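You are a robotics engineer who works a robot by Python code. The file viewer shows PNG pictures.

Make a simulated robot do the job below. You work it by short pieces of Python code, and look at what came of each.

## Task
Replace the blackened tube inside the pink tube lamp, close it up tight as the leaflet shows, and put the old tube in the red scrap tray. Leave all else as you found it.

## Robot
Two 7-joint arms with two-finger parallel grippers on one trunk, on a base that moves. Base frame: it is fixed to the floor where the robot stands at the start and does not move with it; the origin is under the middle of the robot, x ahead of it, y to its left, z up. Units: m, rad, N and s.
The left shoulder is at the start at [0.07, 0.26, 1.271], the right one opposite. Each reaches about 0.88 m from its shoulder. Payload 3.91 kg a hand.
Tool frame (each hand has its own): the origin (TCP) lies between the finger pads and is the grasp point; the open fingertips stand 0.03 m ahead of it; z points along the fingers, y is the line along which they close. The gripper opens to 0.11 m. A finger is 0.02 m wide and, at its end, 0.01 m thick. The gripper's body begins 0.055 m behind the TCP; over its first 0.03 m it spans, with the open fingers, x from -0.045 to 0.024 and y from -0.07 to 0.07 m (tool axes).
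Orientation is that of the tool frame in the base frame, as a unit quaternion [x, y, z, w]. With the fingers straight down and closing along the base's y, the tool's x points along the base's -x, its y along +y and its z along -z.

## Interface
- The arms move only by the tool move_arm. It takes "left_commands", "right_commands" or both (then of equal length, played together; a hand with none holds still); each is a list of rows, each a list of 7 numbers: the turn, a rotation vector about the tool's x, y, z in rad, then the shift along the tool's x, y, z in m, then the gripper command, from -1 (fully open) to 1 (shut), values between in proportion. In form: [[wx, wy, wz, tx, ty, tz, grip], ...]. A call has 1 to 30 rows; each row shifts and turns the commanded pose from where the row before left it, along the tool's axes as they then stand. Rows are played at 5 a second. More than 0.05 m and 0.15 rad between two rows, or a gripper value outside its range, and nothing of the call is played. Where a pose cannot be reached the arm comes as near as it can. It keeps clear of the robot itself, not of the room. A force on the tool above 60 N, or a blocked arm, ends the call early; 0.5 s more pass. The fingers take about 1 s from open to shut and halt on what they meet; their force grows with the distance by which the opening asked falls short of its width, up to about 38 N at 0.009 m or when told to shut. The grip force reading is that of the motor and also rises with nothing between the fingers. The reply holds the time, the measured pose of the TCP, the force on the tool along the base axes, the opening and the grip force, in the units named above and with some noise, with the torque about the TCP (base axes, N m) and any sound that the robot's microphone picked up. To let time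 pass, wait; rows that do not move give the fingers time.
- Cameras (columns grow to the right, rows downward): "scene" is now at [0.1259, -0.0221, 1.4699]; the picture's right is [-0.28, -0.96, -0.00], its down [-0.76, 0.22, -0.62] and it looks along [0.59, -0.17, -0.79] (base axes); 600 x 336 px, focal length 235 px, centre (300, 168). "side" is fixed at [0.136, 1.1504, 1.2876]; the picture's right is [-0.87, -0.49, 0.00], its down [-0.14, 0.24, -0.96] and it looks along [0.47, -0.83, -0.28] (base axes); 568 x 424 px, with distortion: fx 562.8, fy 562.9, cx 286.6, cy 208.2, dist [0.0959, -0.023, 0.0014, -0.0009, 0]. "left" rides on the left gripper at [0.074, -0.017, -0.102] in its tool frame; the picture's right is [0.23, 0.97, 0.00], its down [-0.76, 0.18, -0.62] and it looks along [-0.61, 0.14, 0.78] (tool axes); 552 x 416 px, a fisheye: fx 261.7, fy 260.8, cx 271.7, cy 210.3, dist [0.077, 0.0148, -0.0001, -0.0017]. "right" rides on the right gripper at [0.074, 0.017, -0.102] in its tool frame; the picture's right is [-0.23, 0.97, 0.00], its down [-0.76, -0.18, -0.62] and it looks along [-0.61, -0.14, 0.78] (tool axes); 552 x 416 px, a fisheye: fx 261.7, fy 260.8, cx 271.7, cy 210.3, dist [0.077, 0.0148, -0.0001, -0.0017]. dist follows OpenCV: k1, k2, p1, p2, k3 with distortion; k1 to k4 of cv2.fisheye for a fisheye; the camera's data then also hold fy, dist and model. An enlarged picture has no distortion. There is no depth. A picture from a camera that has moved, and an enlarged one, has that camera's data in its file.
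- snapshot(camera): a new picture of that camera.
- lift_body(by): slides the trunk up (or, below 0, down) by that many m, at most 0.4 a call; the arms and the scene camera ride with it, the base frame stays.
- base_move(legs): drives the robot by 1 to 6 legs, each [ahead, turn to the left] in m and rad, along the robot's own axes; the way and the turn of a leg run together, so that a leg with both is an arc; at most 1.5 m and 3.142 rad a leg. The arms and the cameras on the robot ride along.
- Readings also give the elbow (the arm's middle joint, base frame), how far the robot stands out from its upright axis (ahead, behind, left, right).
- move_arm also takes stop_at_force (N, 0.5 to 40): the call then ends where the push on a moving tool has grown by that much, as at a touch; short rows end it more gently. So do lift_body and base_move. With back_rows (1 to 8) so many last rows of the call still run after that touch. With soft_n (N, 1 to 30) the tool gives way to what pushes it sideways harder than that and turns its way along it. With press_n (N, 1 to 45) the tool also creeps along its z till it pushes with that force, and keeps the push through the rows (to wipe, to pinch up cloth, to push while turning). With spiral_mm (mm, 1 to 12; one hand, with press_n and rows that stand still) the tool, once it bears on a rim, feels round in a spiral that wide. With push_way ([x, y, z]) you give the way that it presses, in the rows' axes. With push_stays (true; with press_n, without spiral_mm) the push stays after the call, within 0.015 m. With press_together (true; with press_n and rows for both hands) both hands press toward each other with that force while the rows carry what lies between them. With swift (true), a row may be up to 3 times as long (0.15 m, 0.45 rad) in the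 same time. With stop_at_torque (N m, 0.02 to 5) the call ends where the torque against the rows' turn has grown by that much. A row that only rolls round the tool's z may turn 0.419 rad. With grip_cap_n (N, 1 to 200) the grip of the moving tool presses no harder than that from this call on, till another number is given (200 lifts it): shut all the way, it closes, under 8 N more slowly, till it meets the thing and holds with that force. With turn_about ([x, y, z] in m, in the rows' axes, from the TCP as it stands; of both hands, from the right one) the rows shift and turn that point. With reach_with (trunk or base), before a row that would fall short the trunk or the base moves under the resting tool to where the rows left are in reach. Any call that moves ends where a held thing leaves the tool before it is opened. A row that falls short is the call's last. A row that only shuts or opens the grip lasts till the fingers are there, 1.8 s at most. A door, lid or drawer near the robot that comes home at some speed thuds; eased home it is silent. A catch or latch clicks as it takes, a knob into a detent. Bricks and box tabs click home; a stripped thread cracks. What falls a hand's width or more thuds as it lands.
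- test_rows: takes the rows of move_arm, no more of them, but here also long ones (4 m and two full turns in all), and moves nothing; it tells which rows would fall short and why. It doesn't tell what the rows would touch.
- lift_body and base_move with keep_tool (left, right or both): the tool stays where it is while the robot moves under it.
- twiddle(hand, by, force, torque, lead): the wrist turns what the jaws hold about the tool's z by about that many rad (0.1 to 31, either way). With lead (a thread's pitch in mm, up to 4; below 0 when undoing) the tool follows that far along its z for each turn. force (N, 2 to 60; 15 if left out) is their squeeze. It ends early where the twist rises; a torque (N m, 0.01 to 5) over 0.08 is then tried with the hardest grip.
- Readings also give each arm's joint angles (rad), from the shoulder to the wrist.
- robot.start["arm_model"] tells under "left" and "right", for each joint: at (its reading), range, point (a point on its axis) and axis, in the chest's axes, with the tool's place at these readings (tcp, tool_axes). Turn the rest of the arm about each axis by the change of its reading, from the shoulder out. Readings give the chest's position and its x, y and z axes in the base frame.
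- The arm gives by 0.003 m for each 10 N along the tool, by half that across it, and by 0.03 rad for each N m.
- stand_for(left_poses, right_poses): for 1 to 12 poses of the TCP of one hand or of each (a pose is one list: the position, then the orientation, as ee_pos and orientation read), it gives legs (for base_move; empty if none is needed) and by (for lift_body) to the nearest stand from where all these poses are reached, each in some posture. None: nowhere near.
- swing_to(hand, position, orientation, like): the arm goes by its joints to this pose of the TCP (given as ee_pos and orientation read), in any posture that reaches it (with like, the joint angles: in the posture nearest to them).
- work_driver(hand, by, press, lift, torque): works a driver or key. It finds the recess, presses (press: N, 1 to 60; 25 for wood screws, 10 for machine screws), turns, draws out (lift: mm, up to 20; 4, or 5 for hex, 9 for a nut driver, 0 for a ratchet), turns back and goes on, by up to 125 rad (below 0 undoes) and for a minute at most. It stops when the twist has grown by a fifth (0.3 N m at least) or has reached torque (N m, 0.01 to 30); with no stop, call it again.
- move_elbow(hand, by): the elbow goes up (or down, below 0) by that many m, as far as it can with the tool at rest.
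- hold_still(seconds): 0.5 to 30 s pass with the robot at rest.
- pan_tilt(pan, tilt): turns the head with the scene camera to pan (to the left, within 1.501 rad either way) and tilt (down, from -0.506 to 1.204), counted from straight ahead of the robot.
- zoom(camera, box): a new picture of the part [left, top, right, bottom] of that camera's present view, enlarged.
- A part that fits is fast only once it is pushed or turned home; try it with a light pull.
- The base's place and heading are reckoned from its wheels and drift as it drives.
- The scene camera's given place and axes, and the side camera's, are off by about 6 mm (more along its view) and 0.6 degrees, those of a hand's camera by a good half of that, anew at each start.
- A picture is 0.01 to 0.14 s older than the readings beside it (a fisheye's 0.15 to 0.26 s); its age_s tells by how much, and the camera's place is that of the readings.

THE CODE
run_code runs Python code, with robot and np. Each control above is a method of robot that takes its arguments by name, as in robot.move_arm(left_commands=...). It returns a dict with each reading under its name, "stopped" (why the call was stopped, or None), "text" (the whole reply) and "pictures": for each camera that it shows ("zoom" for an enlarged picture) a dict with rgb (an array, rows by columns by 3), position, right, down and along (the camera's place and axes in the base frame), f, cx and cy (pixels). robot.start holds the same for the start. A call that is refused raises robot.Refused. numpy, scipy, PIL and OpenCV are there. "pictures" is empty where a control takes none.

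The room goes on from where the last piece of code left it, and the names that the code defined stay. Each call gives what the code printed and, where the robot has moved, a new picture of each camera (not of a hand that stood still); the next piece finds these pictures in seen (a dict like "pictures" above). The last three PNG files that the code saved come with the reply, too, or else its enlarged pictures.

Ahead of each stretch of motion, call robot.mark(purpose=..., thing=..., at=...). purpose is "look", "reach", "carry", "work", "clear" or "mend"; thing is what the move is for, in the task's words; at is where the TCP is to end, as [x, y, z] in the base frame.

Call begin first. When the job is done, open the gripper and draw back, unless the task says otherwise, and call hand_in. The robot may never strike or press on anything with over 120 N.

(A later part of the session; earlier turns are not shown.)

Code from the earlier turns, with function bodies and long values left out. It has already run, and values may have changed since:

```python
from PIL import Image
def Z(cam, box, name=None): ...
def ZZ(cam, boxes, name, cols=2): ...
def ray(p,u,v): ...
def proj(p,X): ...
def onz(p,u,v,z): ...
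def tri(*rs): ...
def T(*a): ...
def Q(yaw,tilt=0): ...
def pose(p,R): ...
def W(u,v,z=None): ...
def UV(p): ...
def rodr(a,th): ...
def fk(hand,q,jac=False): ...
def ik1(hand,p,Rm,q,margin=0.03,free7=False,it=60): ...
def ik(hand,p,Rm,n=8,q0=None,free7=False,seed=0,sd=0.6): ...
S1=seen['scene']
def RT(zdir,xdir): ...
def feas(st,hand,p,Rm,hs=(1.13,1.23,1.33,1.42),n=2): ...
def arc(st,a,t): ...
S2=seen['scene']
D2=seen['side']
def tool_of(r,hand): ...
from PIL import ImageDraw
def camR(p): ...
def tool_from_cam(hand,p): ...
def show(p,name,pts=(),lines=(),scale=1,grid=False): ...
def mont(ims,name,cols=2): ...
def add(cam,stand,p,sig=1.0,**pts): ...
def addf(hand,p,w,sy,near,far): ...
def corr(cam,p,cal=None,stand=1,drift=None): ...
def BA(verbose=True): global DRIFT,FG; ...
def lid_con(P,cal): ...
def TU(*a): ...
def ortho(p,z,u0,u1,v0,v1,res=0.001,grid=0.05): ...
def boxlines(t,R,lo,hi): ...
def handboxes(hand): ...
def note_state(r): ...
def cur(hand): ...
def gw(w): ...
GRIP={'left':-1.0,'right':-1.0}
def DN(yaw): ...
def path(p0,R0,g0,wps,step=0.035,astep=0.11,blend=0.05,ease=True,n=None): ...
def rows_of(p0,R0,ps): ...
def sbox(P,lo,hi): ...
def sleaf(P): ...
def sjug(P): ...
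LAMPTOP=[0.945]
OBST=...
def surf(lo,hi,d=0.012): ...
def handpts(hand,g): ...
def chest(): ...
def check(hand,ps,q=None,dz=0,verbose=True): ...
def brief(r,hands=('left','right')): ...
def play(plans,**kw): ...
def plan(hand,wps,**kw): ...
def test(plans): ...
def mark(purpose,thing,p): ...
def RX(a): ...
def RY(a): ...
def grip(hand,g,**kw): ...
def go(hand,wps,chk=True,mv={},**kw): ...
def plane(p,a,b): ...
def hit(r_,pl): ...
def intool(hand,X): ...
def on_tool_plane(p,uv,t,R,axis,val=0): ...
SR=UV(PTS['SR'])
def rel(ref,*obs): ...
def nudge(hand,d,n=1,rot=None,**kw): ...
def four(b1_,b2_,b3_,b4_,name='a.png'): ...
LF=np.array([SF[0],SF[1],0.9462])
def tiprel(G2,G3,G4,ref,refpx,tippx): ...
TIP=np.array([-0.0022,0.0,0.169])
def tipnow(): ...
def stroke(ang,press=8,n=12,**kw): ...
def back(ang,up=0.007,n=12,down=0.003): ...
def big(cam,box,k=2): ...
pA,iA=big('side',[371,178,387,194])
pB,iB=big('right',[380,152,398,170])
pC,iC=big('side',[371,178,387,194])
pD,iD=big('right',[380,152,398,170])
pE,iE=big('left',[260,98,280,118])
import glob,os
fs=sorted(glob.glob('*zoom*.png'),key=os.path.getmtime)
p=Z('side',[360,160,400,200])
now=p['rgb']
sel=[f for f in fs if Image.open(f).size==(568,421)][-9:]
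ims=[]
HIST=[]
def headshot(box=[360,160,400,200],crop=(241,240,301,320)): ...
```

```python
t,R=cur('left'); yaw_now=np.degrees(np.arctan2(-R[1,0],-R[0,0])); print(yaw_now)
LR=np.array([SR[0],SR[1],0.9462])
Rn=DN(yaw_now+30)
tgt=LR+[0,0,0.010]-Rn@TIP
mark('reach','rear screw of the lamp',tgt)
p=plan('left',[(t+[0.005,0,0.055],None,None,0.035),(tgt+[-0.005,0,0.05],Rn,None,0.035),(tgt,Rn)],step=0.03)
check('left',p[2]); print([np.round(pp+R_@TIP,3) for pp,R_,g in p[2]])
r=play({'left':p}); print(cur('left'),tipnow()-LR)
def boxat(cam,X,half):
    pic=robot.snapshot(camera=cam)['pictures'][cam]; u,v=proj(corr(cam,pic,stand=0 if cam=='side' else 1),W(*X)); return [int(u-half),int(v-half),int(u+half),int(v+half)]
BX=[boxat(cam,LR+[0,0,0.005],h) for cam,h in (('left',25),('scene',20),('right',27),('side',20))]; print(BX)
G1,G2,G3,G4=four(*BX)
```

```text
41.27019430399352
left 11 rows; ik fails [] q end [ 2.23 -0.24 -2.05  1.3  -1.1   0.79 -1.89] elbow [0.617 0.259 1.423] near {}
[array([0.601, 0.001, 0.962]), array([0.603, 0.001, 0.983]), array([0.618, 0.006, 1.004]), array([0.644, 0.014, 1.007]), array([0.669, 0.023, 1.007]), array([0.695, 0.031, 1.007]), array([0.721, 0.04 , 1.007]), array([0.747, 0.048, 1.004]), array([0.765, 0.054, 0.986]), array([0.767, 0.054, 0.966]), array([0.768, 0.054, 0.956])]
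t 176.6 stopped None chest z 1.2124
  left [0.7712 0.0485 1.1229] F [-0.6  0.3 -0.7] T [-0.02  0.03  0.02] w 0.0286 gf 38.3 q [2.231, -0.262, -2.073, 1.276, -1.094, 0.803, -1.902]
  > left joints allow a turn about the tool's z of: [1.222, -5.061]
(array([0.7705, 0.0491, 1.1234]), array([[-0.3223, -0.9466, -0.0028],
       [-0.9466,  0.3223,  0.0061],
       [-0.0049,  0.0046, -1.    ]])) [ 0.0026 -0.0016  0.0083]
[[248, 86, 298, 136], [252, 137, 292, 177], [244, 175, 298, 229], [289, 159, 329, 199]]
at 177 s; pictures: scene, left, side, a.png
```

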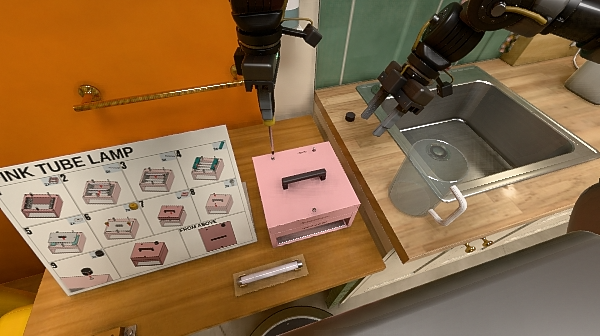

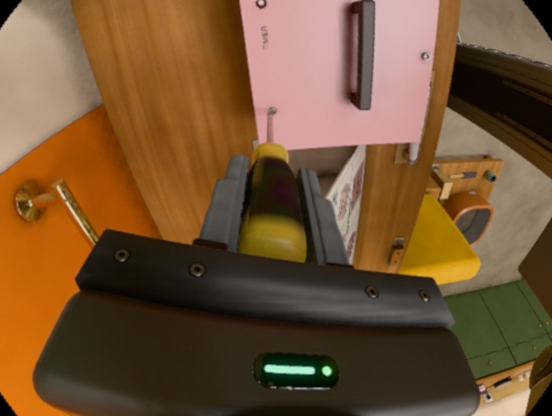

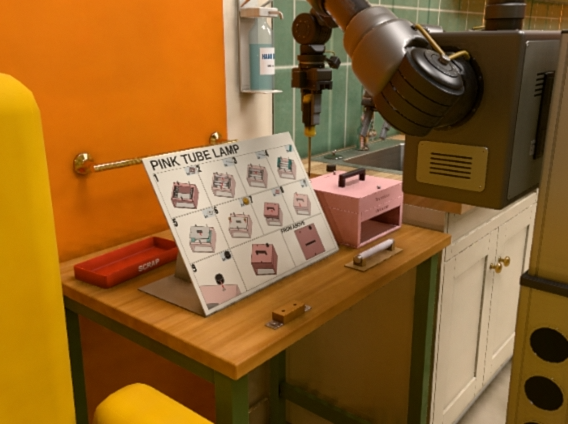

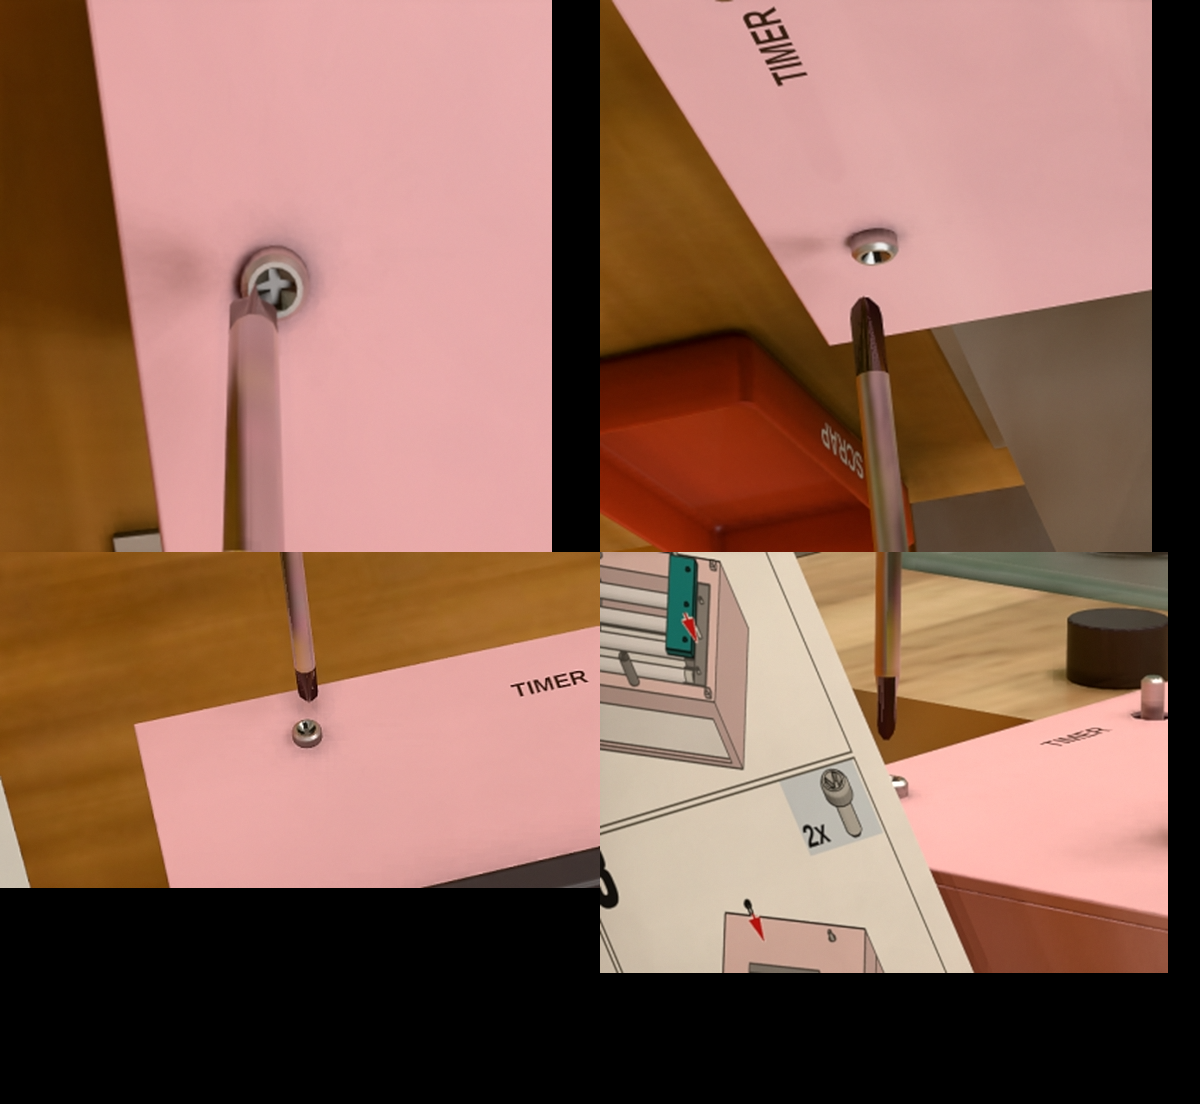

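```python
d,e=rel(LR,(G1,(274,288),(255,307)),(G2,(307,176),(308,149)),(G3,(273,250),(265,297)),(G4,(292,228),(286,188))); print(d,e)
print(rel(LR,(G2,(307,176),(308,149)),(G3,(273,250),(265,297))))
mark('work','rear screw of the lamp',cur('left')[0]-d)
nudge('left',-d+[0,0,0.001],n=2)
r=note_state(robot.move_arm(left_commands=[[0,0,0,0,0,0,1]]*2+[[0,0,-0.1,0,0,0,1]]*9,press_n=16,turn_about=list(map(float,TIP)))); brief(r,['left']); print(tipnow()-LR)
G1,G2,G3,G4=four(*BX)
```

```text
[ 0.0024 -0.0011  0.0095] [0.0003, 0.0006, 0.0002, 0.0003]
(array([ 0.0022, -0.0016,  0.0099]), [0.0002, 0.0002])
t 177.4 stopped None chest z 1.2124
  left [0.7681 0.05   1.1149] F [ 0.  -0.6 -0.2] T [ 0.05 -0.   -0.01] w 0.0286 gf 37.9 q [2.215, -0.251, -2.059, 1.306, -1.089, 0.771, -1.88]
  > left joints allow a turn about the tool's z of: [1.222, -5.061]
t 180.1 stopped None chest z 1.2136
  left [0.7679 0.0516 1.1114] F [ 1.7  0.  15.8] T [ 0.24 -0.19 -0.04] w 0.0286 gf 38.0 q [2.122, -0.229, -1.906, 1.258, -1.3, 0.639, -1.087]
  > left joints allow a turn about the tool's z of: [2.269, -4.189]
[-0.0002  0.0012 -0.0032]
at 180 s; pictures: scene, left, side, a.png
```

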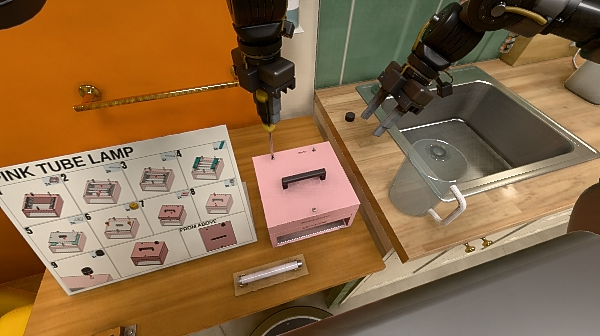

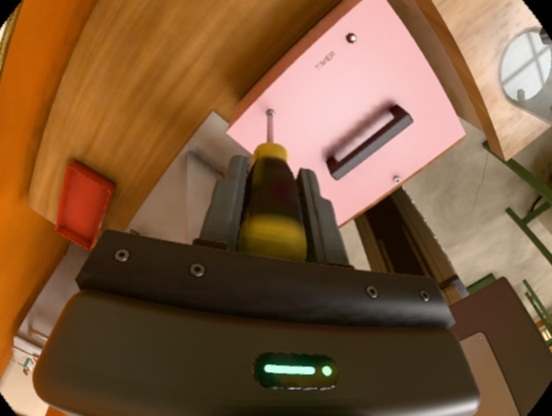

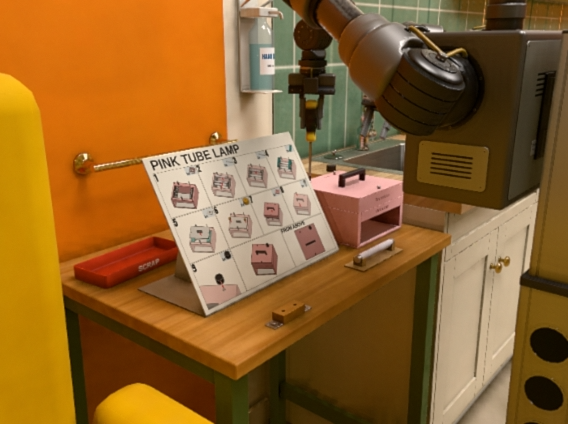

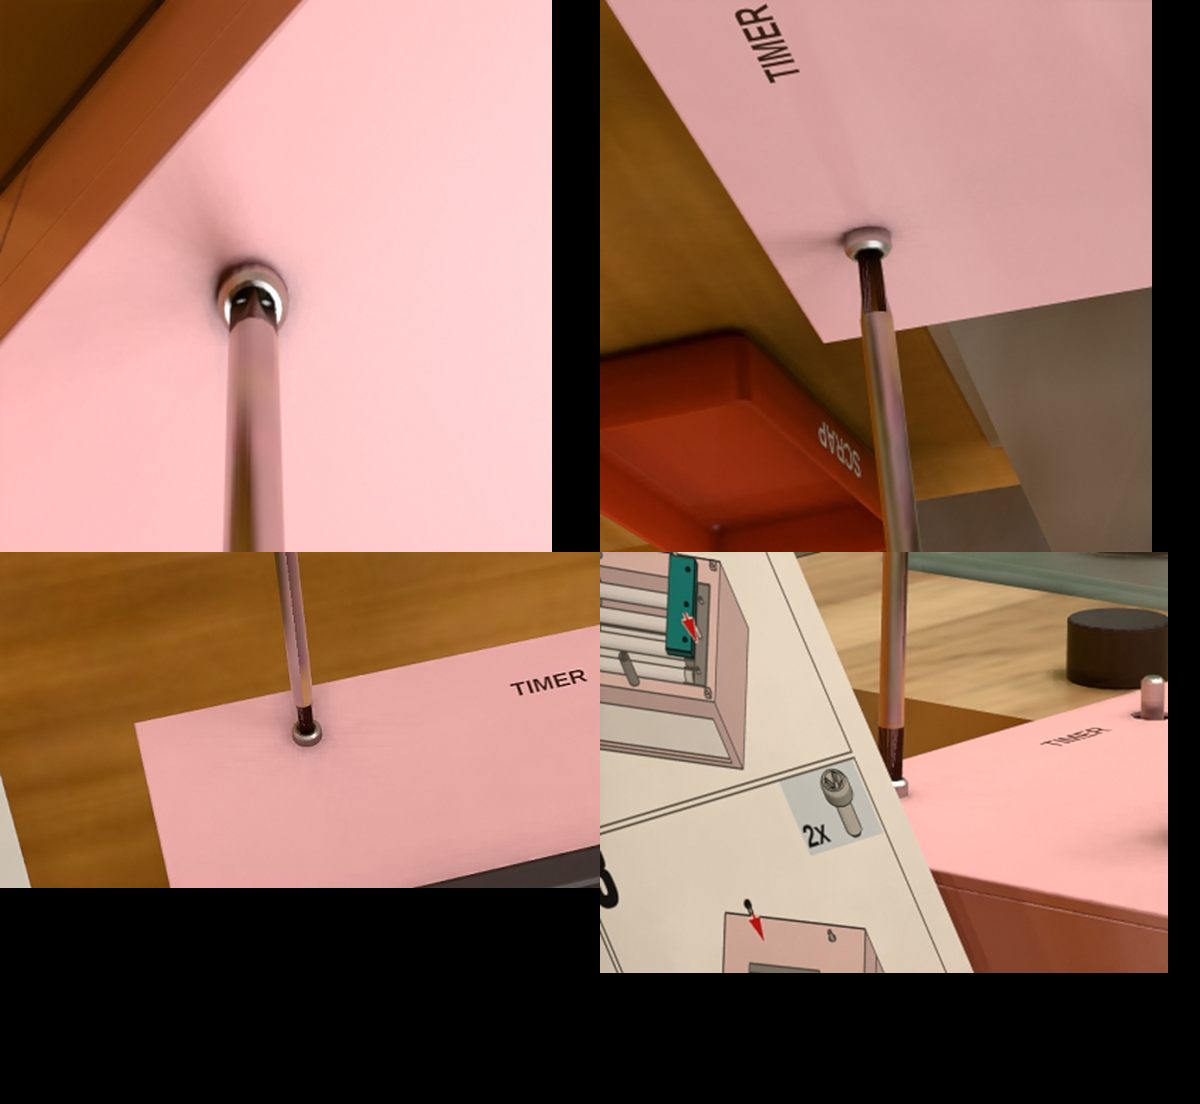

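```python
HIST=[]
def headshot():
    ims=[]
    for cam,box,crop in (('side',BX[3],(262,190,322,270)),('right',BX[2],(238,210,298,290))):
        p=Z(cam,box); ims.append(Image.fromarray(p['rgb']).crop(crop).resize((240,320),Image.BICUBIC))
    im=Image.new('RGB',(240,640)); im.paste(ims[0],(0,0)); im.paste(ims[1],(0,320)); d=ImageDraw.Draw(im)
    for yy in range(20,640,20): d.line([0,yy,25,yy],fill=(0,255,0)); d.line([215,yy,240,yy],fill=(0,255,0))
    HIST.append(im)
stroke(-3.812,n=10); print('pressed tip',tipnow()-LR); headshot()
for k in range(3):
    back(4.712,up=0.009,down=0); print('free tip',tipnow()-LR); headshot()
    stroke(-4.712); print('pressed tip',tipnow()-LR)
headshot()
mont(HIST,'a.png',6)
```

```text
t 182.8 stopped None chest z 1.2125
  left [0.7666 0.053  1.1122] F [0.5 2.  7.9] T [ 0.29 -0.15 -0.01] w 0.0286 gf 38.2 q [2.042, -0.223, -1.759, 1.196, -1.487, 0.527, 2.634]
  > left joints allow a turn about the tool's z of: [3.316, -0.349]
pressed tip [-0.0007  0.0019 -0.0041]
t 186.1 stopped None chest z 1.2121
  left [0.7647 0.0484 1.1176] F [ 0.2 -0.1 -0.9] T [-0.01 -0.01 -0.03] w 0.0286 gf 38.1 q [2.323, -0.278, -2.229, 1.386, -0.787, 0.855, -1.7]
  > left joints allow a turn about the tool's z of: [0.349, -5.061]
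free tip [-0.0041 -0.0019  0.0024]
t 189.4 stopped None chest z 1.212
  left [0.7668 0.0519 1.1119] F [2.1 2.1 6.3] T [ 0.33 -0.22  0.  ] w 0.0286 gf 38.0 q [2.046, -0.227, -1.763, 1.189, -1.487, 0.534, 2.641]
  > left joints allow a turn about the tool's z of: [3.316, -0.349]
pressed tip [-0.0002  0.0017 -0.0021]
t 192.6 stopped None chest z 1.2125
  left [0.7658 0.0471 1.1186] F [ 0.3 -0.1 -0.7] T [-0.02  0.01 -0.02] w 0.0286 gf 38.4 q [2.328, -0.286, -2.243, 1.374, -0.771, 0.873, -1.702]
  > left joints allow a turn about the tool's z of: [0.349, -5.061]
free tip [-0.0024 -0.0013  0.0046]
t 195.8 stopped None chest z 1.2126
  left [0.7664 0.0522 1.1128] F [1.1 2.1 8.4] T [ 0.38 -0.28  0.01] w 0.0286 gf 38.3 q [2.046, -0.227, -1.763, 1.189, -1.489, 0.532, 2.637]
  > left joints allow a turn about the tool's z of: [3.316, -0.349]
pressed tip [ 0.0008  0.0009 -0.0025]
t 199.0 stopped None chest z 1.2138
  left [0.7663 0.048  1.1182] F [ 1.4 -0.6 -0.8] T [-0.01  0.01 -0.02] w 0.0286 gf 37.8 q [2.323, -0.284, -2.243, 1.375, -0.773, 0.867, -1.696]
  > left joints allow a turn about the tool's z of: [0.349, -5.061]
free tip [ 0.0001 -0.0009  0.0023]
t 202.3 stopped None chest z 1.2138
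  left [0.7673 0.0522 1.1139] F [1.3 1.9 8.5] T [ 0.36 -0.19  0.01] w 0.0286 gf 37.3 q [2.042, -0.223, -1.758, 1.19, -1.489, 0.529, 2.641]
  > left joints allow a turn about the tool's z of: [3.316, -0.349]
pressed tip [-0.0003  0.001  -0.0026]
at 202 s; pictures: scene, left, side, a.png
```

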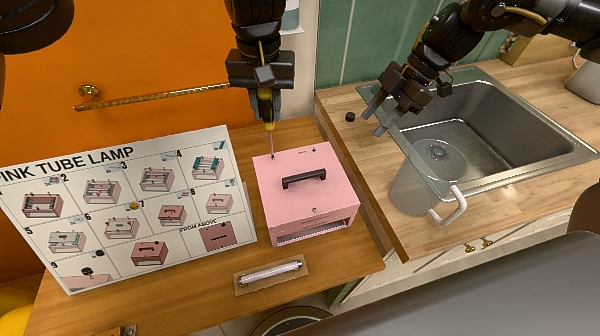

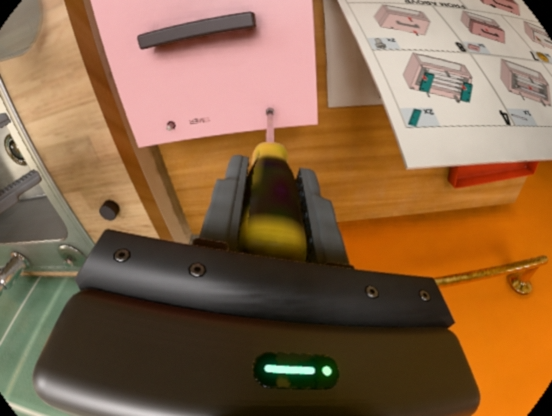

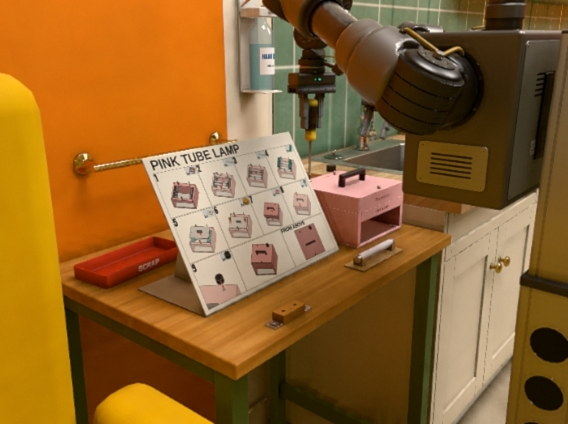

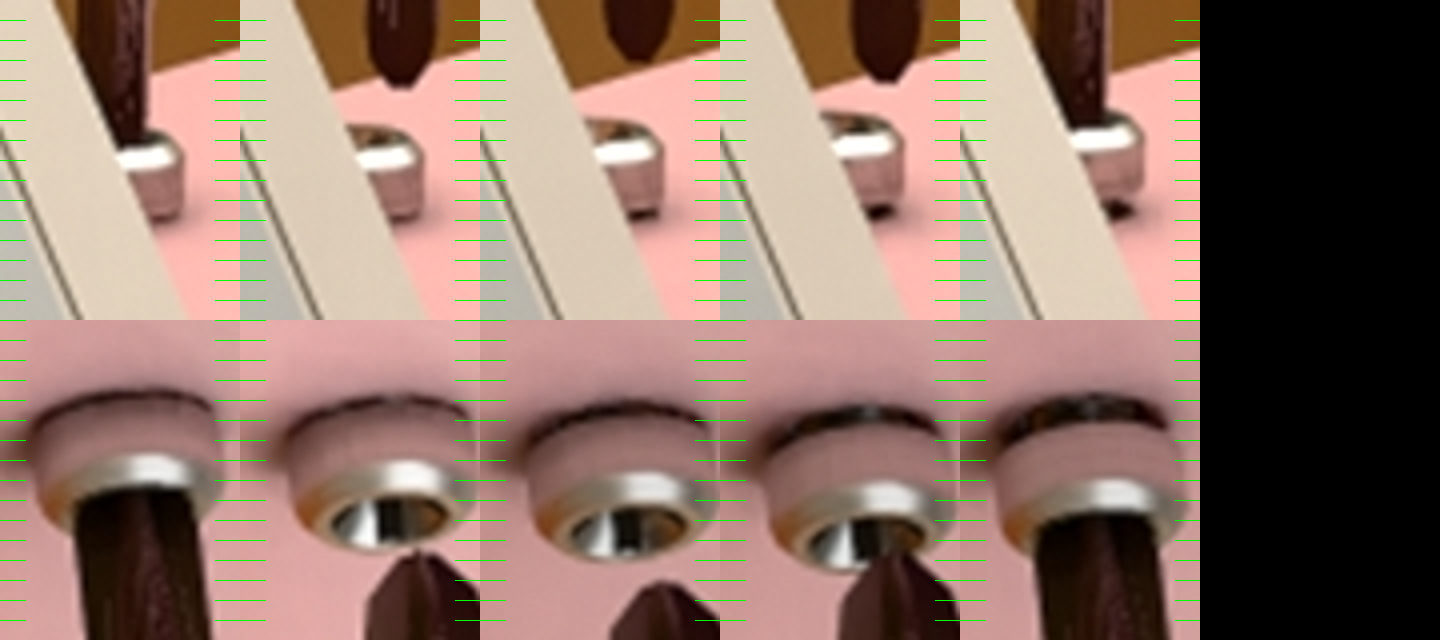

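```python
def back(ang,up=0.009,n=12,d=(0,0,0)):
    t,R=cur('left'); dd=R.T@np.array(d,float)
    rows=[[0,0,0,float(dd[0]),float(dd[1]),-up,1],[0,0,0,0,0,0,1]]+[[0,0,ang/n,0,0,0,1]]*n
    r=note_state(robot.move_arm(left_commands=rows,turn_about=list(map(float,TIP)))); brief(r,['left']); return r
HIST=HIST[-2:]
back(4.712,d=(0.0012,0.002,0)); headshot()
stroke(-4.712); print('pressed tip',tipnow()-LR)
back(4.712); headshot()
stroke(-4.712,press=6); print('pressed tip',tipnow()-LR); headshot()
mont(HIST,'a.png',6)
```

```text
t 205.5 stopped None chest z 1.2137
  left [0.7682 0.0503 1.1187] F [ 1.2  0.5 -1.2] T [ 0.01  0.01 -0.02] w 0.0286 gf 37.4 q [2.307, -0.272, -2.208, 1.367, -0.838, 0.853, -1.738]
  > left joints allow a turn about the tool's z of: [0.524, -5.061]
t 209.0 stopped None chest z 1.2137
  left [0.7679 0.054  1.1132] F [0.1 1.  8.5] T [ 0.    0.   -0.02] w 0.0286 gf 37.9 q [2.039, -0.209, -1.752, 1.201, -1.484, 0.529, 2.641]
  > left joints allow a turn about the tool's z of: [3.316, -0.349]
pressed tip [-0.0004  0.0003 -0.0011]
t 212.3 stopped None chest z 1.2124
  left [0.7675 0.0503 1.1192] F [-0.1 -0.2 -0.8] T [-0.03  0.04  0.  ] w 0.0286 gf 38.1 q [2.32, -0.279, -2.232, 1.368, -0.801, 0.869, -1.721]
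  > left joints allow a turn about the tool's z of: [0.349, -5.061]
t 215.5 stopped None chest z 1.2125
  left [0.7644 0.0554 1.1135] F [ 1.2 -0.1  4.8] T [-0.05 -0.14  0.  ] w 0.0286 gf 37.8 q [2.042, -0.206, -1.745, 1.216, -1.484, 0.52, 2.655]
  > left joints allow a turn about the tool's z of: [3.316, -0.349]
pressed tip [-0.0008  0.001  -0.0024]
at 216 s; pictures: scene, side, a.png
```

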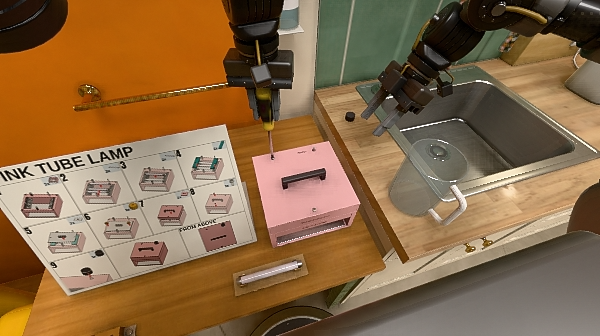

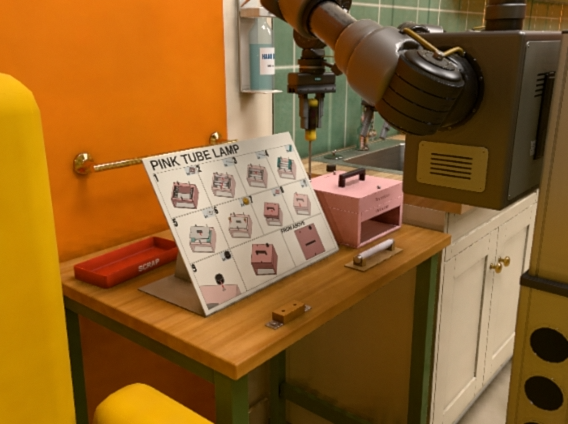

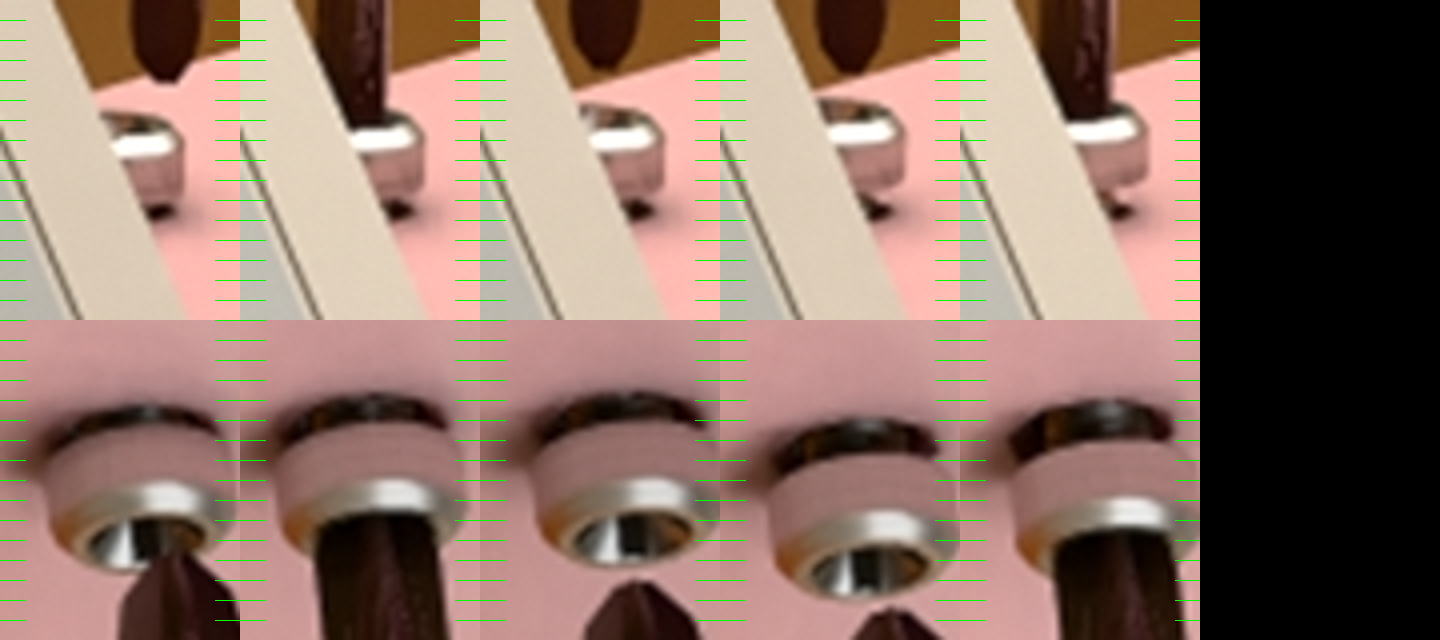

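```python
Dc=corr('side',D2,stand=0); S2c=corr('scene',S2); S1c=corr('scene',S1,stand=0)
print('tray front R',TU((S2c,304,92),(Dc,277,92),(S1c,299,55)))
print('tray front L',TU((S2c,278,97),(Dc,257,93),(S1c,280,57)))
print('top front',TU((S2c,289,18),(Dc,282,18)))
t,R=cur('left'); LRpress=(t,R)
Rpark=RX(-20)@DN(-90); Ppark=np.array([0.60,0.37,1.17])
pl=plan('left',[(t+[0,0,0.05],None,None,0.02),((0.72,0.18,1.25),RX(-10)@DN(-50),None,0.08),(Ppark,Rpark)])
check('left',pl[2]); 
print({k:round(min(f_(np.linspace(pp,pp+R_@TIP,12)).min() for pp,R_,g in pl[2][1:]),3) for k,f_ in OBST.items()})
HL=np.array([0.6765,-0.001,0.982])
pr=plan('right',[((0.70,-0.06,1.08),RX(8)@DN(90),gw(0.04),0.04),(HL+[0,0,0.06],DN(90))])
check('right',pr[2]); print(len(pl[2]),len(pr[2]))
```

```text
tray front R (array([ 0.9945, -0.0916,  1.1423]), [0.006, 0.0054, 0.0033])
tray front L (array([ 0.9984, -0.0136,  1.1398]), [0.0046, 0.0102, 0.0063])
top front (array([ 0.9579, -0.053 ,  1.3535]), [0.0134, 0.0134])
left 16 rows; ik fails [] q end [ 2.22  1.02 -1.51  2.42 -1.29  0.72  1.65] elbow [0.502 0.682 1.351] near {}
{'table': np.float64(0.16), 'counter': np.float64(0.229), 'jug': np.float64(0.294), 'leaf': np.float64(0.023), 'rib': np.float64(0.051), 'lamp': np.float64(0.035), 'wall': np.float64(0.196)}
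right 8 rows; ik fails [] q end [ 1.9   0.33 -1.65  2.14 -1.43  0.28  1.82] elbow [ 0.673 -0.239  1.33 ] near {}
16 8
at 216 s; pictures: none, as the robot has not moved
```

```python
OBST['wall']=lambda P:np.minimum(1.06-P[:,0],np.minimum(sbox(P,(0.985,-0.11,1.13),(1.1,0.0,1.45)),sbox(P,(0.93,-0.1,1.3),(1.1,0.0,1.45))))
pl=plan('left',[(t+[0,0,0.07],None,None,0.03),((0.69,0.13,1.25),RX(-8)@DN(-45),None,0.08),(Ppark,Rpark)])
check('left',pl[2]); print({k:round(min(f_(np.linspace(pp,pp+R_@TIP,12)).min() for pp,R_,g in pl[2][1:]),3) for k,f_ in OBST.items()})
pr=plan('right',[((0.70,-0.06,1.08),RX(8)@DN(90),gw(0.04),0.04),(HL+[0,0,0.06],DN(90))])
pr=(pr[0],pr[1],[(pr[0],pr[1],GRIP['right'])]*9+pr[2])
test({'left':pl,'right':pr})
mark('reach','lid of the lamp',HL)
r=play({'left':pl,'right':pr}); print(cur('left'),cur('right'))
h1=Z('right',[130,30,420,260],'a.png')
```

```text
left 16 rows; ik fails [] q end [ 2.2   1.02 -1.47  2.42 -1.3   0.72  1.65] elbow [0.504 0.682 1.348] near {}
{'table': np.float64(0.161), 'counter': np.float64(0.229), 'jug': np.float64(0.294), 'leaf': np.float64(0.058), 'rib': np.float64(0.073), 'lamp': np.float64(0.036), 'wall': np.float64(0.217)}
every row is in reach
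t 219.6 stopped None chest z 1.2144
  left [0.6056 0.3702 1.1692] F [-0.1  0.4 -0.2] T [ 0.02  0.   -0.03] w 0.0286 gf 37.8 q [2.407, 1.0, -1.794, 2.398, -1.141, 0.7, 1.614]
  right [0.6762 0.0016 1.0417] F [ 0.8  0.1 -0.6] T [ 0.04  0.01 -0.03] w 0.04 gf 0.1 q [2.032, 0.309, -1.836, 2.149, -1.229, 0.302, 1.833]
  > left joints allow a turn about the tool's z of: [4.538, -1.396]
  > right joints allow a turn about the tool's z of: [1.047, -4.887]
(array([0.6038, 0.3695, 1.1686]), array([[ 0.0085,  0.9999, -0.0106],
       [ 0.939 , -0.0116, -0.3438],
       [-0.3439, -0.007 , -0.939 ]])) (array([0.6767, 0.0021, 1.0413]), array([[-0.0001, -1.    ,  0.0007],
       [-1.    ,  0.0001, -0.0001],
       [ 0.0001, -0.0007, -1.    ]]))
at 220 s; pictures: scene, right, left, side, a.png
```

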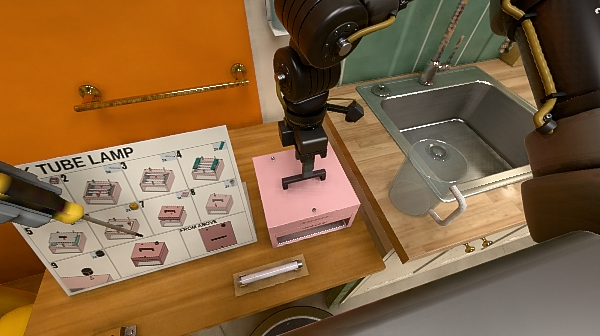

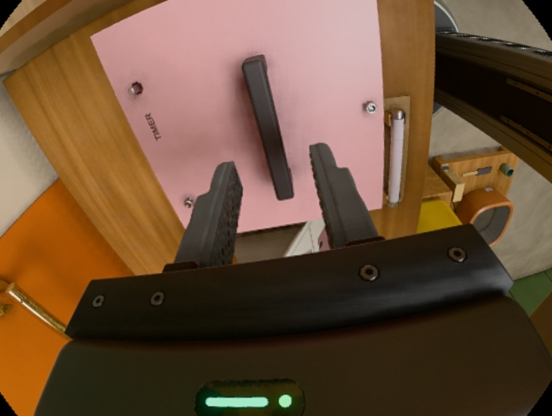

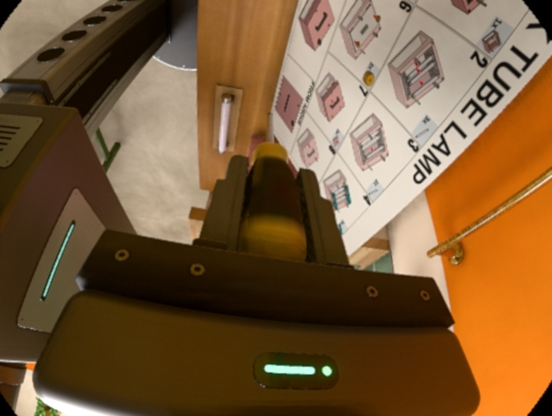

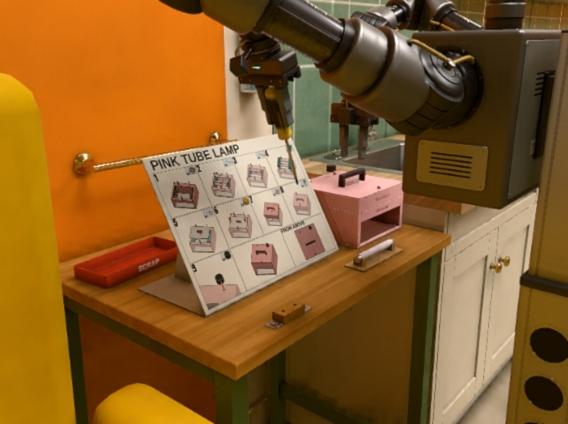

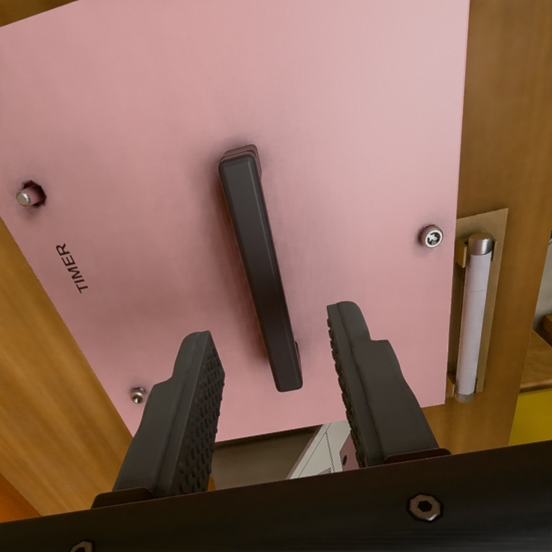

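```python
H1=corr('right',h1)
cs=[UV(onz(H1,*uv,0.9745)) for uv in [(220,163),(256,155),(276,392),(302,388)]]; print(cs,np.mean(cs,0))
print('front screw',UV(onz(H1,433,238,0.9485)),'shaft hole',UV(onz(H1,32,194,0.9432)))
HL=np.array([np.mean(cs,0)[0],-0.001,0.982])
go('right',[(HL,DN(90),gw(0.03))],step=0.022)
grip('right',1.0)
LIDg=cur('right'); print(LIDg)
lidref={'right':Z('right',[130,30,420,260]),'scene':Z('scene',[245,135,365,255]),'side':Z('side',[305,160,410,255])}
mark('work','lid of the lamp',HL+[0,0,0.07])
r=note_state(robot.move_arm(right_commands=[[0,0,0,0,0,-0.003,1]]*6+[[0,0,0,0,0,0,1]]*2,stop_at_force=15)); brief(r,['right']); print(cur('right'))
h2=Z('side',[305,150,410,255],'a.png'); h3=Z('scene',[245,125,375,255],'b.png')
```

```text
[array([ 0.6837, -0.051 ,  0.9745]), array([ 0.6708, -0.0505,  0.9745]), array([0.6856, 0.0506, 0.9745]), array([0.6724, 0.051 , 0.9745])] [0.6781 0.     0.9745]
front screw [0.6021 0.0007 0.9485] shaft hole [ 0.7717 -0.0553  0.9432]
right 5 rows; ik fails [] q end [ 1.91  0.29 -1.91  2.14 -1.2   0.15  1.82] elbow [ 0.678 -0.224  1.327] near {('lamp', 'finger'): (0.007, 4)}
t 221.0 stopped None chest z 1.2144
  right [ 0.6781 -0.0016  0.9829] F [0.3 0.3 1. ] T [ 0.02  0.   -0.02] w 0.0299 gf 0.1 q [1.902, 0.297, -1.897, 2.14, -1.213, 0.148, 1.815]
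  > right joints allow a turn about the tool's z of: [1.047, -4.887]
  now [ 0.6778 -0.0022  0.9809] z [-0.0023 -0.0028 -1.    ] x [ 0.0025 -1.      0.0028]
t 221.7 stopped None chest z 1.2144
  right [ 0.6779 -0.0014  0.9827] F [-2.2  0.4  0.4] T [-0.03 -0.02  0.02] w 0.0138 gf 37.9 q [1.901, 0.297, -1.899, 2.138, -1.211, 0.148, 1.815]
  > left_mean force: [-0.31, -0.23, -0.69]
  > right_mean force: [-0.6, -0.15, 0.14]
  > right joints allow a turn about the tool's z of: [1.047, -4.887]
(array([ 0.6776, -0.002 ,  0.9807]), array([[ 0.0025, -1.    , -0.0029],
       [-1.    , -0.0025, -0.0027],
       [ 0.0027,  0.0029, -1.    ]]))
t 223.5 stopped None chest z 1.2144
  right [ 0.6771 -0.0034  1.0014] F [ 0.3 -0.2 -2.8] T [0.03 0.01 0.01] w 0.0138 gf 37.9 q [1.939, 0.307, -1.873, 2.147, -1.227, 0.197, 1.819]
  > left_mean force: [-0.11, -0.04, -1.01]
  > right_mean force: [0.13, -0.51, -2.59]
  > right joints allow a turn about the tool's z of: [1.047, -4.887]
(array([ 0.678 , -0.0032,  0.9996]), array([[ 0.0019, -1.    , -0.0027],
       [-1.    , -0.0019, -0.002 ],
       [ 0.002 ,  0.0027, -1.    ]]))
at 224 s; pictures: scene, right, side, a.png, b.png
```

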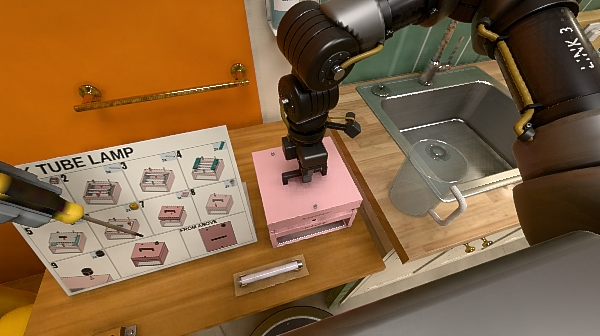

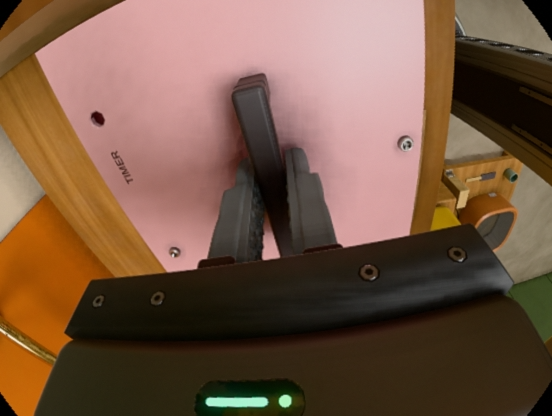

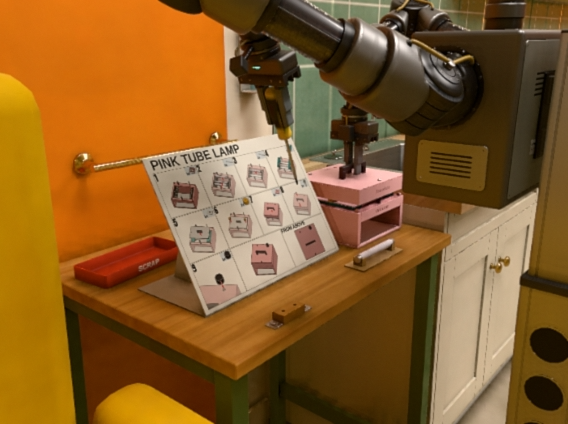

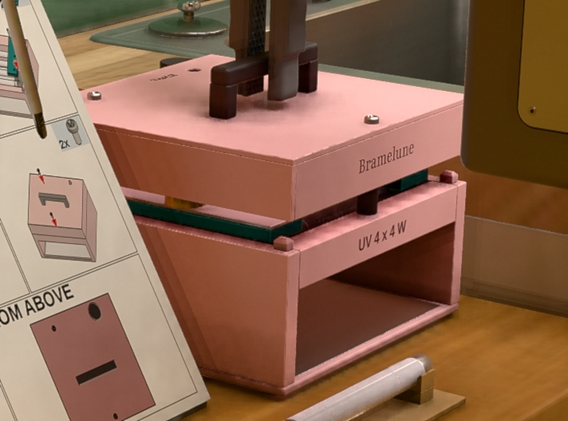

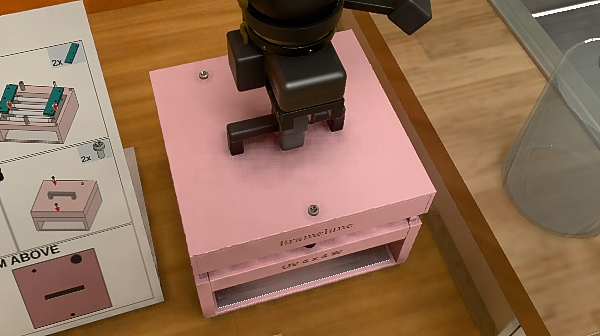

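```python
LP=np.array([0.900,-0.015,0.892])
mark('carry','lid of the lamp',LP)
t,R=cur('right')
p=plan('right',[((t[0],t[1],1.06),None,None,0.02),((LP[0],LP[1],1.055),None,None,0.02),(LP+[0,0,0.012],None)],step=0.028)
check('right',p[2]); test({'right':p})
lidpts=surf((-0.089,-0.105,-0.074),(0.111,0.105,-0.038),0.01)
base=lambda P:np.minimum(sbox(P,(0.589,-0.105,0.82),(0.788,0.104,0.907)),np.minimum(sbox(P,(0.764,-0.06,0.9),(0.772,-0.052,0.954)),sbox(P,(0.6,-0.095,0.9),(0.775,0.095,0.941))))
print([round(base(lidpts+pp).min(),3) for pp,_,_ in p[2]])
r=play({'right':p})
r=note_state(robot.move_arm(right_commands=[[0,0,0,0,0,0.002,1]]*10,stop_at_force=4)); brief(r,['right']); LIDset=cur('right'); print(LIDset)
i1=Z('scene',[245,110,375,255],'a.png'); i2=Z('side',[305,150,410,255],'b.png')
```

```text
right 17 rows; ik fails [] q end [ 1.7   0.05 -2.19  1.01 -1.1   0.43  1.02] elbow [ 0.703 -0.136  1.247] near {('wall', 'w2'): (0.01, 10), ('wall', 'body'): (0.026, 10), ('wall', 'wrist'): (0.028, 10), ('wall', 'fore'): (0.016, 10)}
every row is in reach
[np.float64(-0.006), np.float64(0.002), np.float64(0.028), np.float64(0.031), np.float64(0.031), np.float64(0.03), np.float64(0.029), np.float64(0.029), np.float64(0.028), np.float64(0.031), np.float64(0.041), np.float64(0.036), np.float64(0.024), np.float64(0.023), np.float64(0.023), np.float64(0.023), np.float64(0.023)]
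t 227.5 stopped None chest z 1.2141
  right [ 0.8973 -0.0167  0.9049] F [ 0.5  0.1 -2.3] T [0.03 0.04 0.  ] w 0.0138 gf 38.0 q [1.723, 0.051, -2.224, 1.038, -1.07, 0.449, 1.052]
  > right joints allow a turn about the tool's z of: [2.269, -4.189]
t 229.9 stopped stopped in row 10 (right hand): the force on the tool changed by as much as was asked; the commanded pose now lies on the row's line, as far along as the tool got chest z 1.2123
  right [ 0.8999 -0.0135  0.8931] F [ 0.1  0.4 -0.3] T [-0.21  0.07  0.09] w 0.0138 gf 37.9 q [1.684, 0.045, -2.189, 0.995, -1.098, 0.421, 1.014]
  > right joints allow a turn about the tool's z of: [2.269, -4.189]
  > stopped in row 10 (right hand): the force on the tool changed by as much as was asked; the commanded pose now lies on the row's line, as far along as the tool got
(array([ 0.9012, -0.0135,  0.8912]), array([[ 0.0013, -1.    , -0.0017],
       [-1.    , -0.0013, -0.0014],
       [ 0.0014,  0.0017, -1.    ]]))
at 230 s; pictures: scene, right, side, a.png, b.png
```

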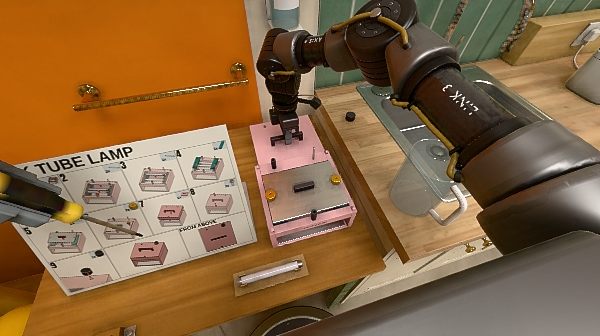

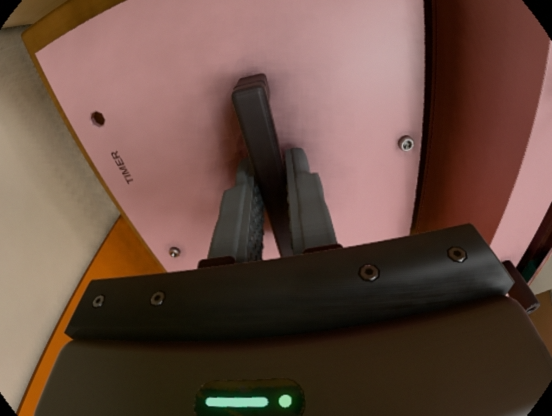

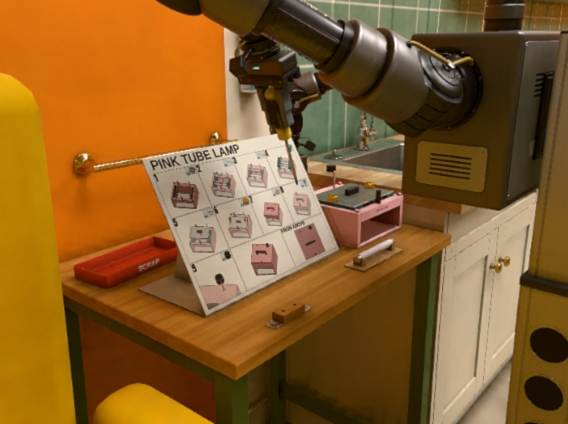

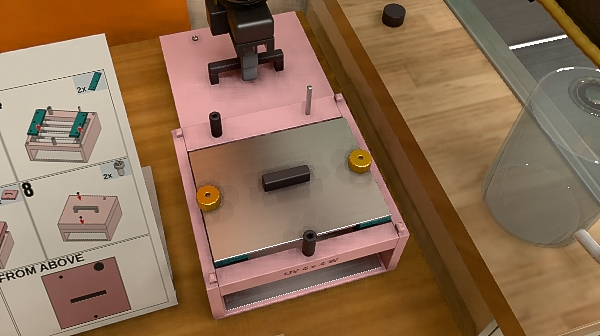

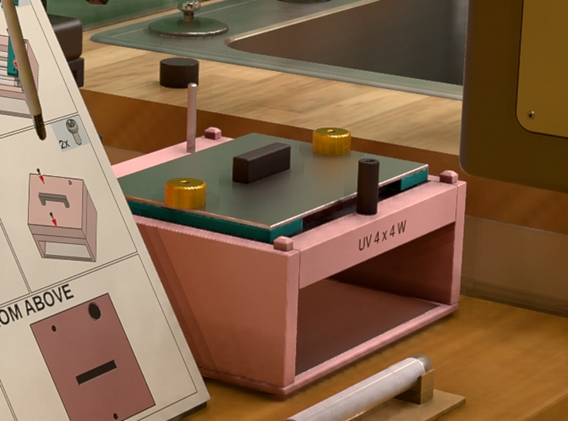

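```python
j1=Z('scene',[255,140,360,230],'a.png'); j2=Z('side',[315,160,405,220],'b.png')
```

```text
at 230 s; pictures: a.png, b.png
```

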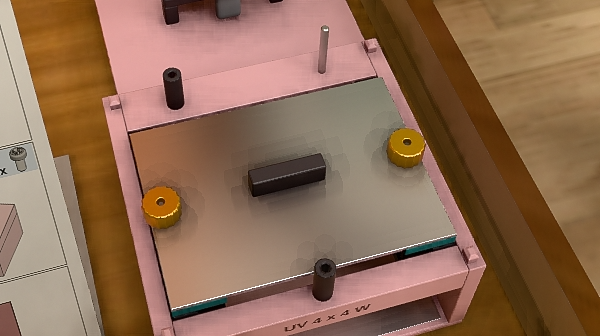

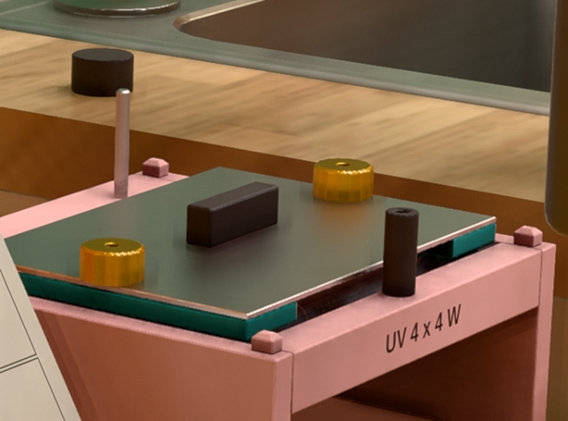

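```python
J1=corr('scene',j1); J2=corr('side',j2,stand=0)
for n,a,b in [('nutL top',(161,201),(111,244)),('nutR top',(407,142),(343,164)),('post F top',(325,264),(401,211)),('shaft top',(325,28),(123,90)),('plate FL',(171,309),(248,315)),('plate FR',(455,234),(495,217)),('plate RR',(383,77),(219,167)),('hdl top FL',(251,183),(211,210)),('hdl top FR',(326,165),(278,184)),('hdl top RL',(249,170),(188,206)),('hdl bot FL',(253,196),(211,247)),('peg FR',(474,252),(528,228))]:
    print(n,TU((J1,*a),(J2,*b)))
print('nut dia',UV(onz(J1,142,206,0.926)),UV(onz(J1,180,200,0.926)))
print('plate RL',UV(onz(J1,129,134,0.9175)),'post R',UV(onz(J1,172,74,0.94)))
```

```text
nutL top (array([0.6774, 0.0818, 0.9298]), [0.0007, 0.0007])
nutR top (array([ 0.6766, -0.0845,  0.9296]), [0.0004, 0.0004])
post F top (array([ 0.6016, -0.0022,  0.9389]), [0.0003, 0.0003])
shaft top (array([ 0.7689, -0.0566,  0.9526]), [0.0003, 0.0003])
plate FL (array([0.6099, 0.0908, 0.9166]), [0.0001, 0.0001])
plate FR (array([ 0.6095, -0.0924,  0.9167]), [0.0, 0.0])
plate RR (array([ 0.7437, -0.0943,  0.9157]), [0.0005, 0.0005])
hdl top FL (array([0.6715, 0.0238, 0.933 ]), [0.0004, 0.0004])
hdl top FR (array([ 0.6717, -0.0261,  0.9334]), [0.0002, 0.0002])
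hdl top RL (array([0.6825, 0.0225, 0.9322]), [0.0002, 0.0002])
hdl bot FL (array([0.6712, 0.0229, 0.9177]), [0.0001, 0.0001])
peg FR (array([ 0.5974, -0.1002,  0.9122]), [0.0009, 0.0009])
nut dia [0.6788 0.0937 0.926 ] [0.6764 0.0696 0.926 ]
plate RL [0.7426 0.0911 0.9175] post R [0.7678 0.0537 0.94  ]
at 230 s; pictures: none, as the robot has not moved
```

```python
LAMPTOP[0]=0.9165
OBST['posts']=lambda P:np.minimum(np.minimum(sbox(P,(0.594,-0.007,0.9),(0.606,0.005,0.939)),sbox(P,(0.762,0.048,0.9),(0.774,0.06,0.939))),sbox(P,(0.765,-0.059,0.9),(0.771,-0.053,0.953)))
OBST['lid']=lambda P:np.minimum(sbox(P,(0.812,-0.118,0.82),(1.012,0.092,0.854)),sbox(P,(0.894,-0.065,0.85),(0.908,0.039,0.885)))
NR=np.array([0.677,-0.084,0.949]); NL=np.array([0.677,0.082,0.949])
t,R=cur('right')
mark('clear','lid of the lamp',t+[0,0,0.08])
grip('right',gw(0.035))
mark('reach','right thumb nut',NR)
p=plan('right',[(t+[-0.005,0,0.125],None,None,0.05),(NR+[0.01,0,0.085],DN(65),gw(0.04),0.04),(NR+[0,0,0.045],DN(60))])
check('right',p[2]); r=play({'right':p}); print(cur('right'))
m1=Z('right',[180,60,400,280],'a.png'); m2=Z('scene',[255,140,360,230],'b.png')
```

```text
t 230.7 stopped None chest z 1.2124
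  right [ 0.9    -0.0135  0.893 ] F [0.4 1.  0. ] T [-0.02 -0.    0.01] w 0.0347 gf 0.0 q [1.684, 0.044, -2.19, 0.99, -1.098, 0.422, 1.012]
  > left_mean force: [0.24, 0.05, -0.78]
  > right_mean force: [0.11, -0.02, -0.32]
  > right joints allow a turn about the tool's z of: [2.269, -4.189]
right 13 rows; ik fails [] q end [ 1.9   0.54 -1.86  2.24 -1.31  0.16  2.2 ] elbow [ 0.649 -0.313  1.315] near {('lid', 'finger'): (0.01, 0)}
t 233.8 stopped None chest z 1.2199
  right [ 0.6753 -0.0855  0.996 ] F [ 0.7 -0.7 -0.1] T [ 0.01 -0.01  0.  ] w 0.0397 gf 0.1 q [1.967, 0.52, -1.976, 2.246, -1.199, 0.143, 2.208]
  > right joints allow a turn about the tool's z of: [0.698, -5.236]
(array([ 0.6754, -0.0857,  0.9936]), array([[-0.5001, -0.8659,  0.0001],
       [-0.8659,  0.5001,  0.0048],
       [-0.0042,  0.0023, -1.    ]]))
at 234 s; pictures: scene, right, side, a.png, b.png
```

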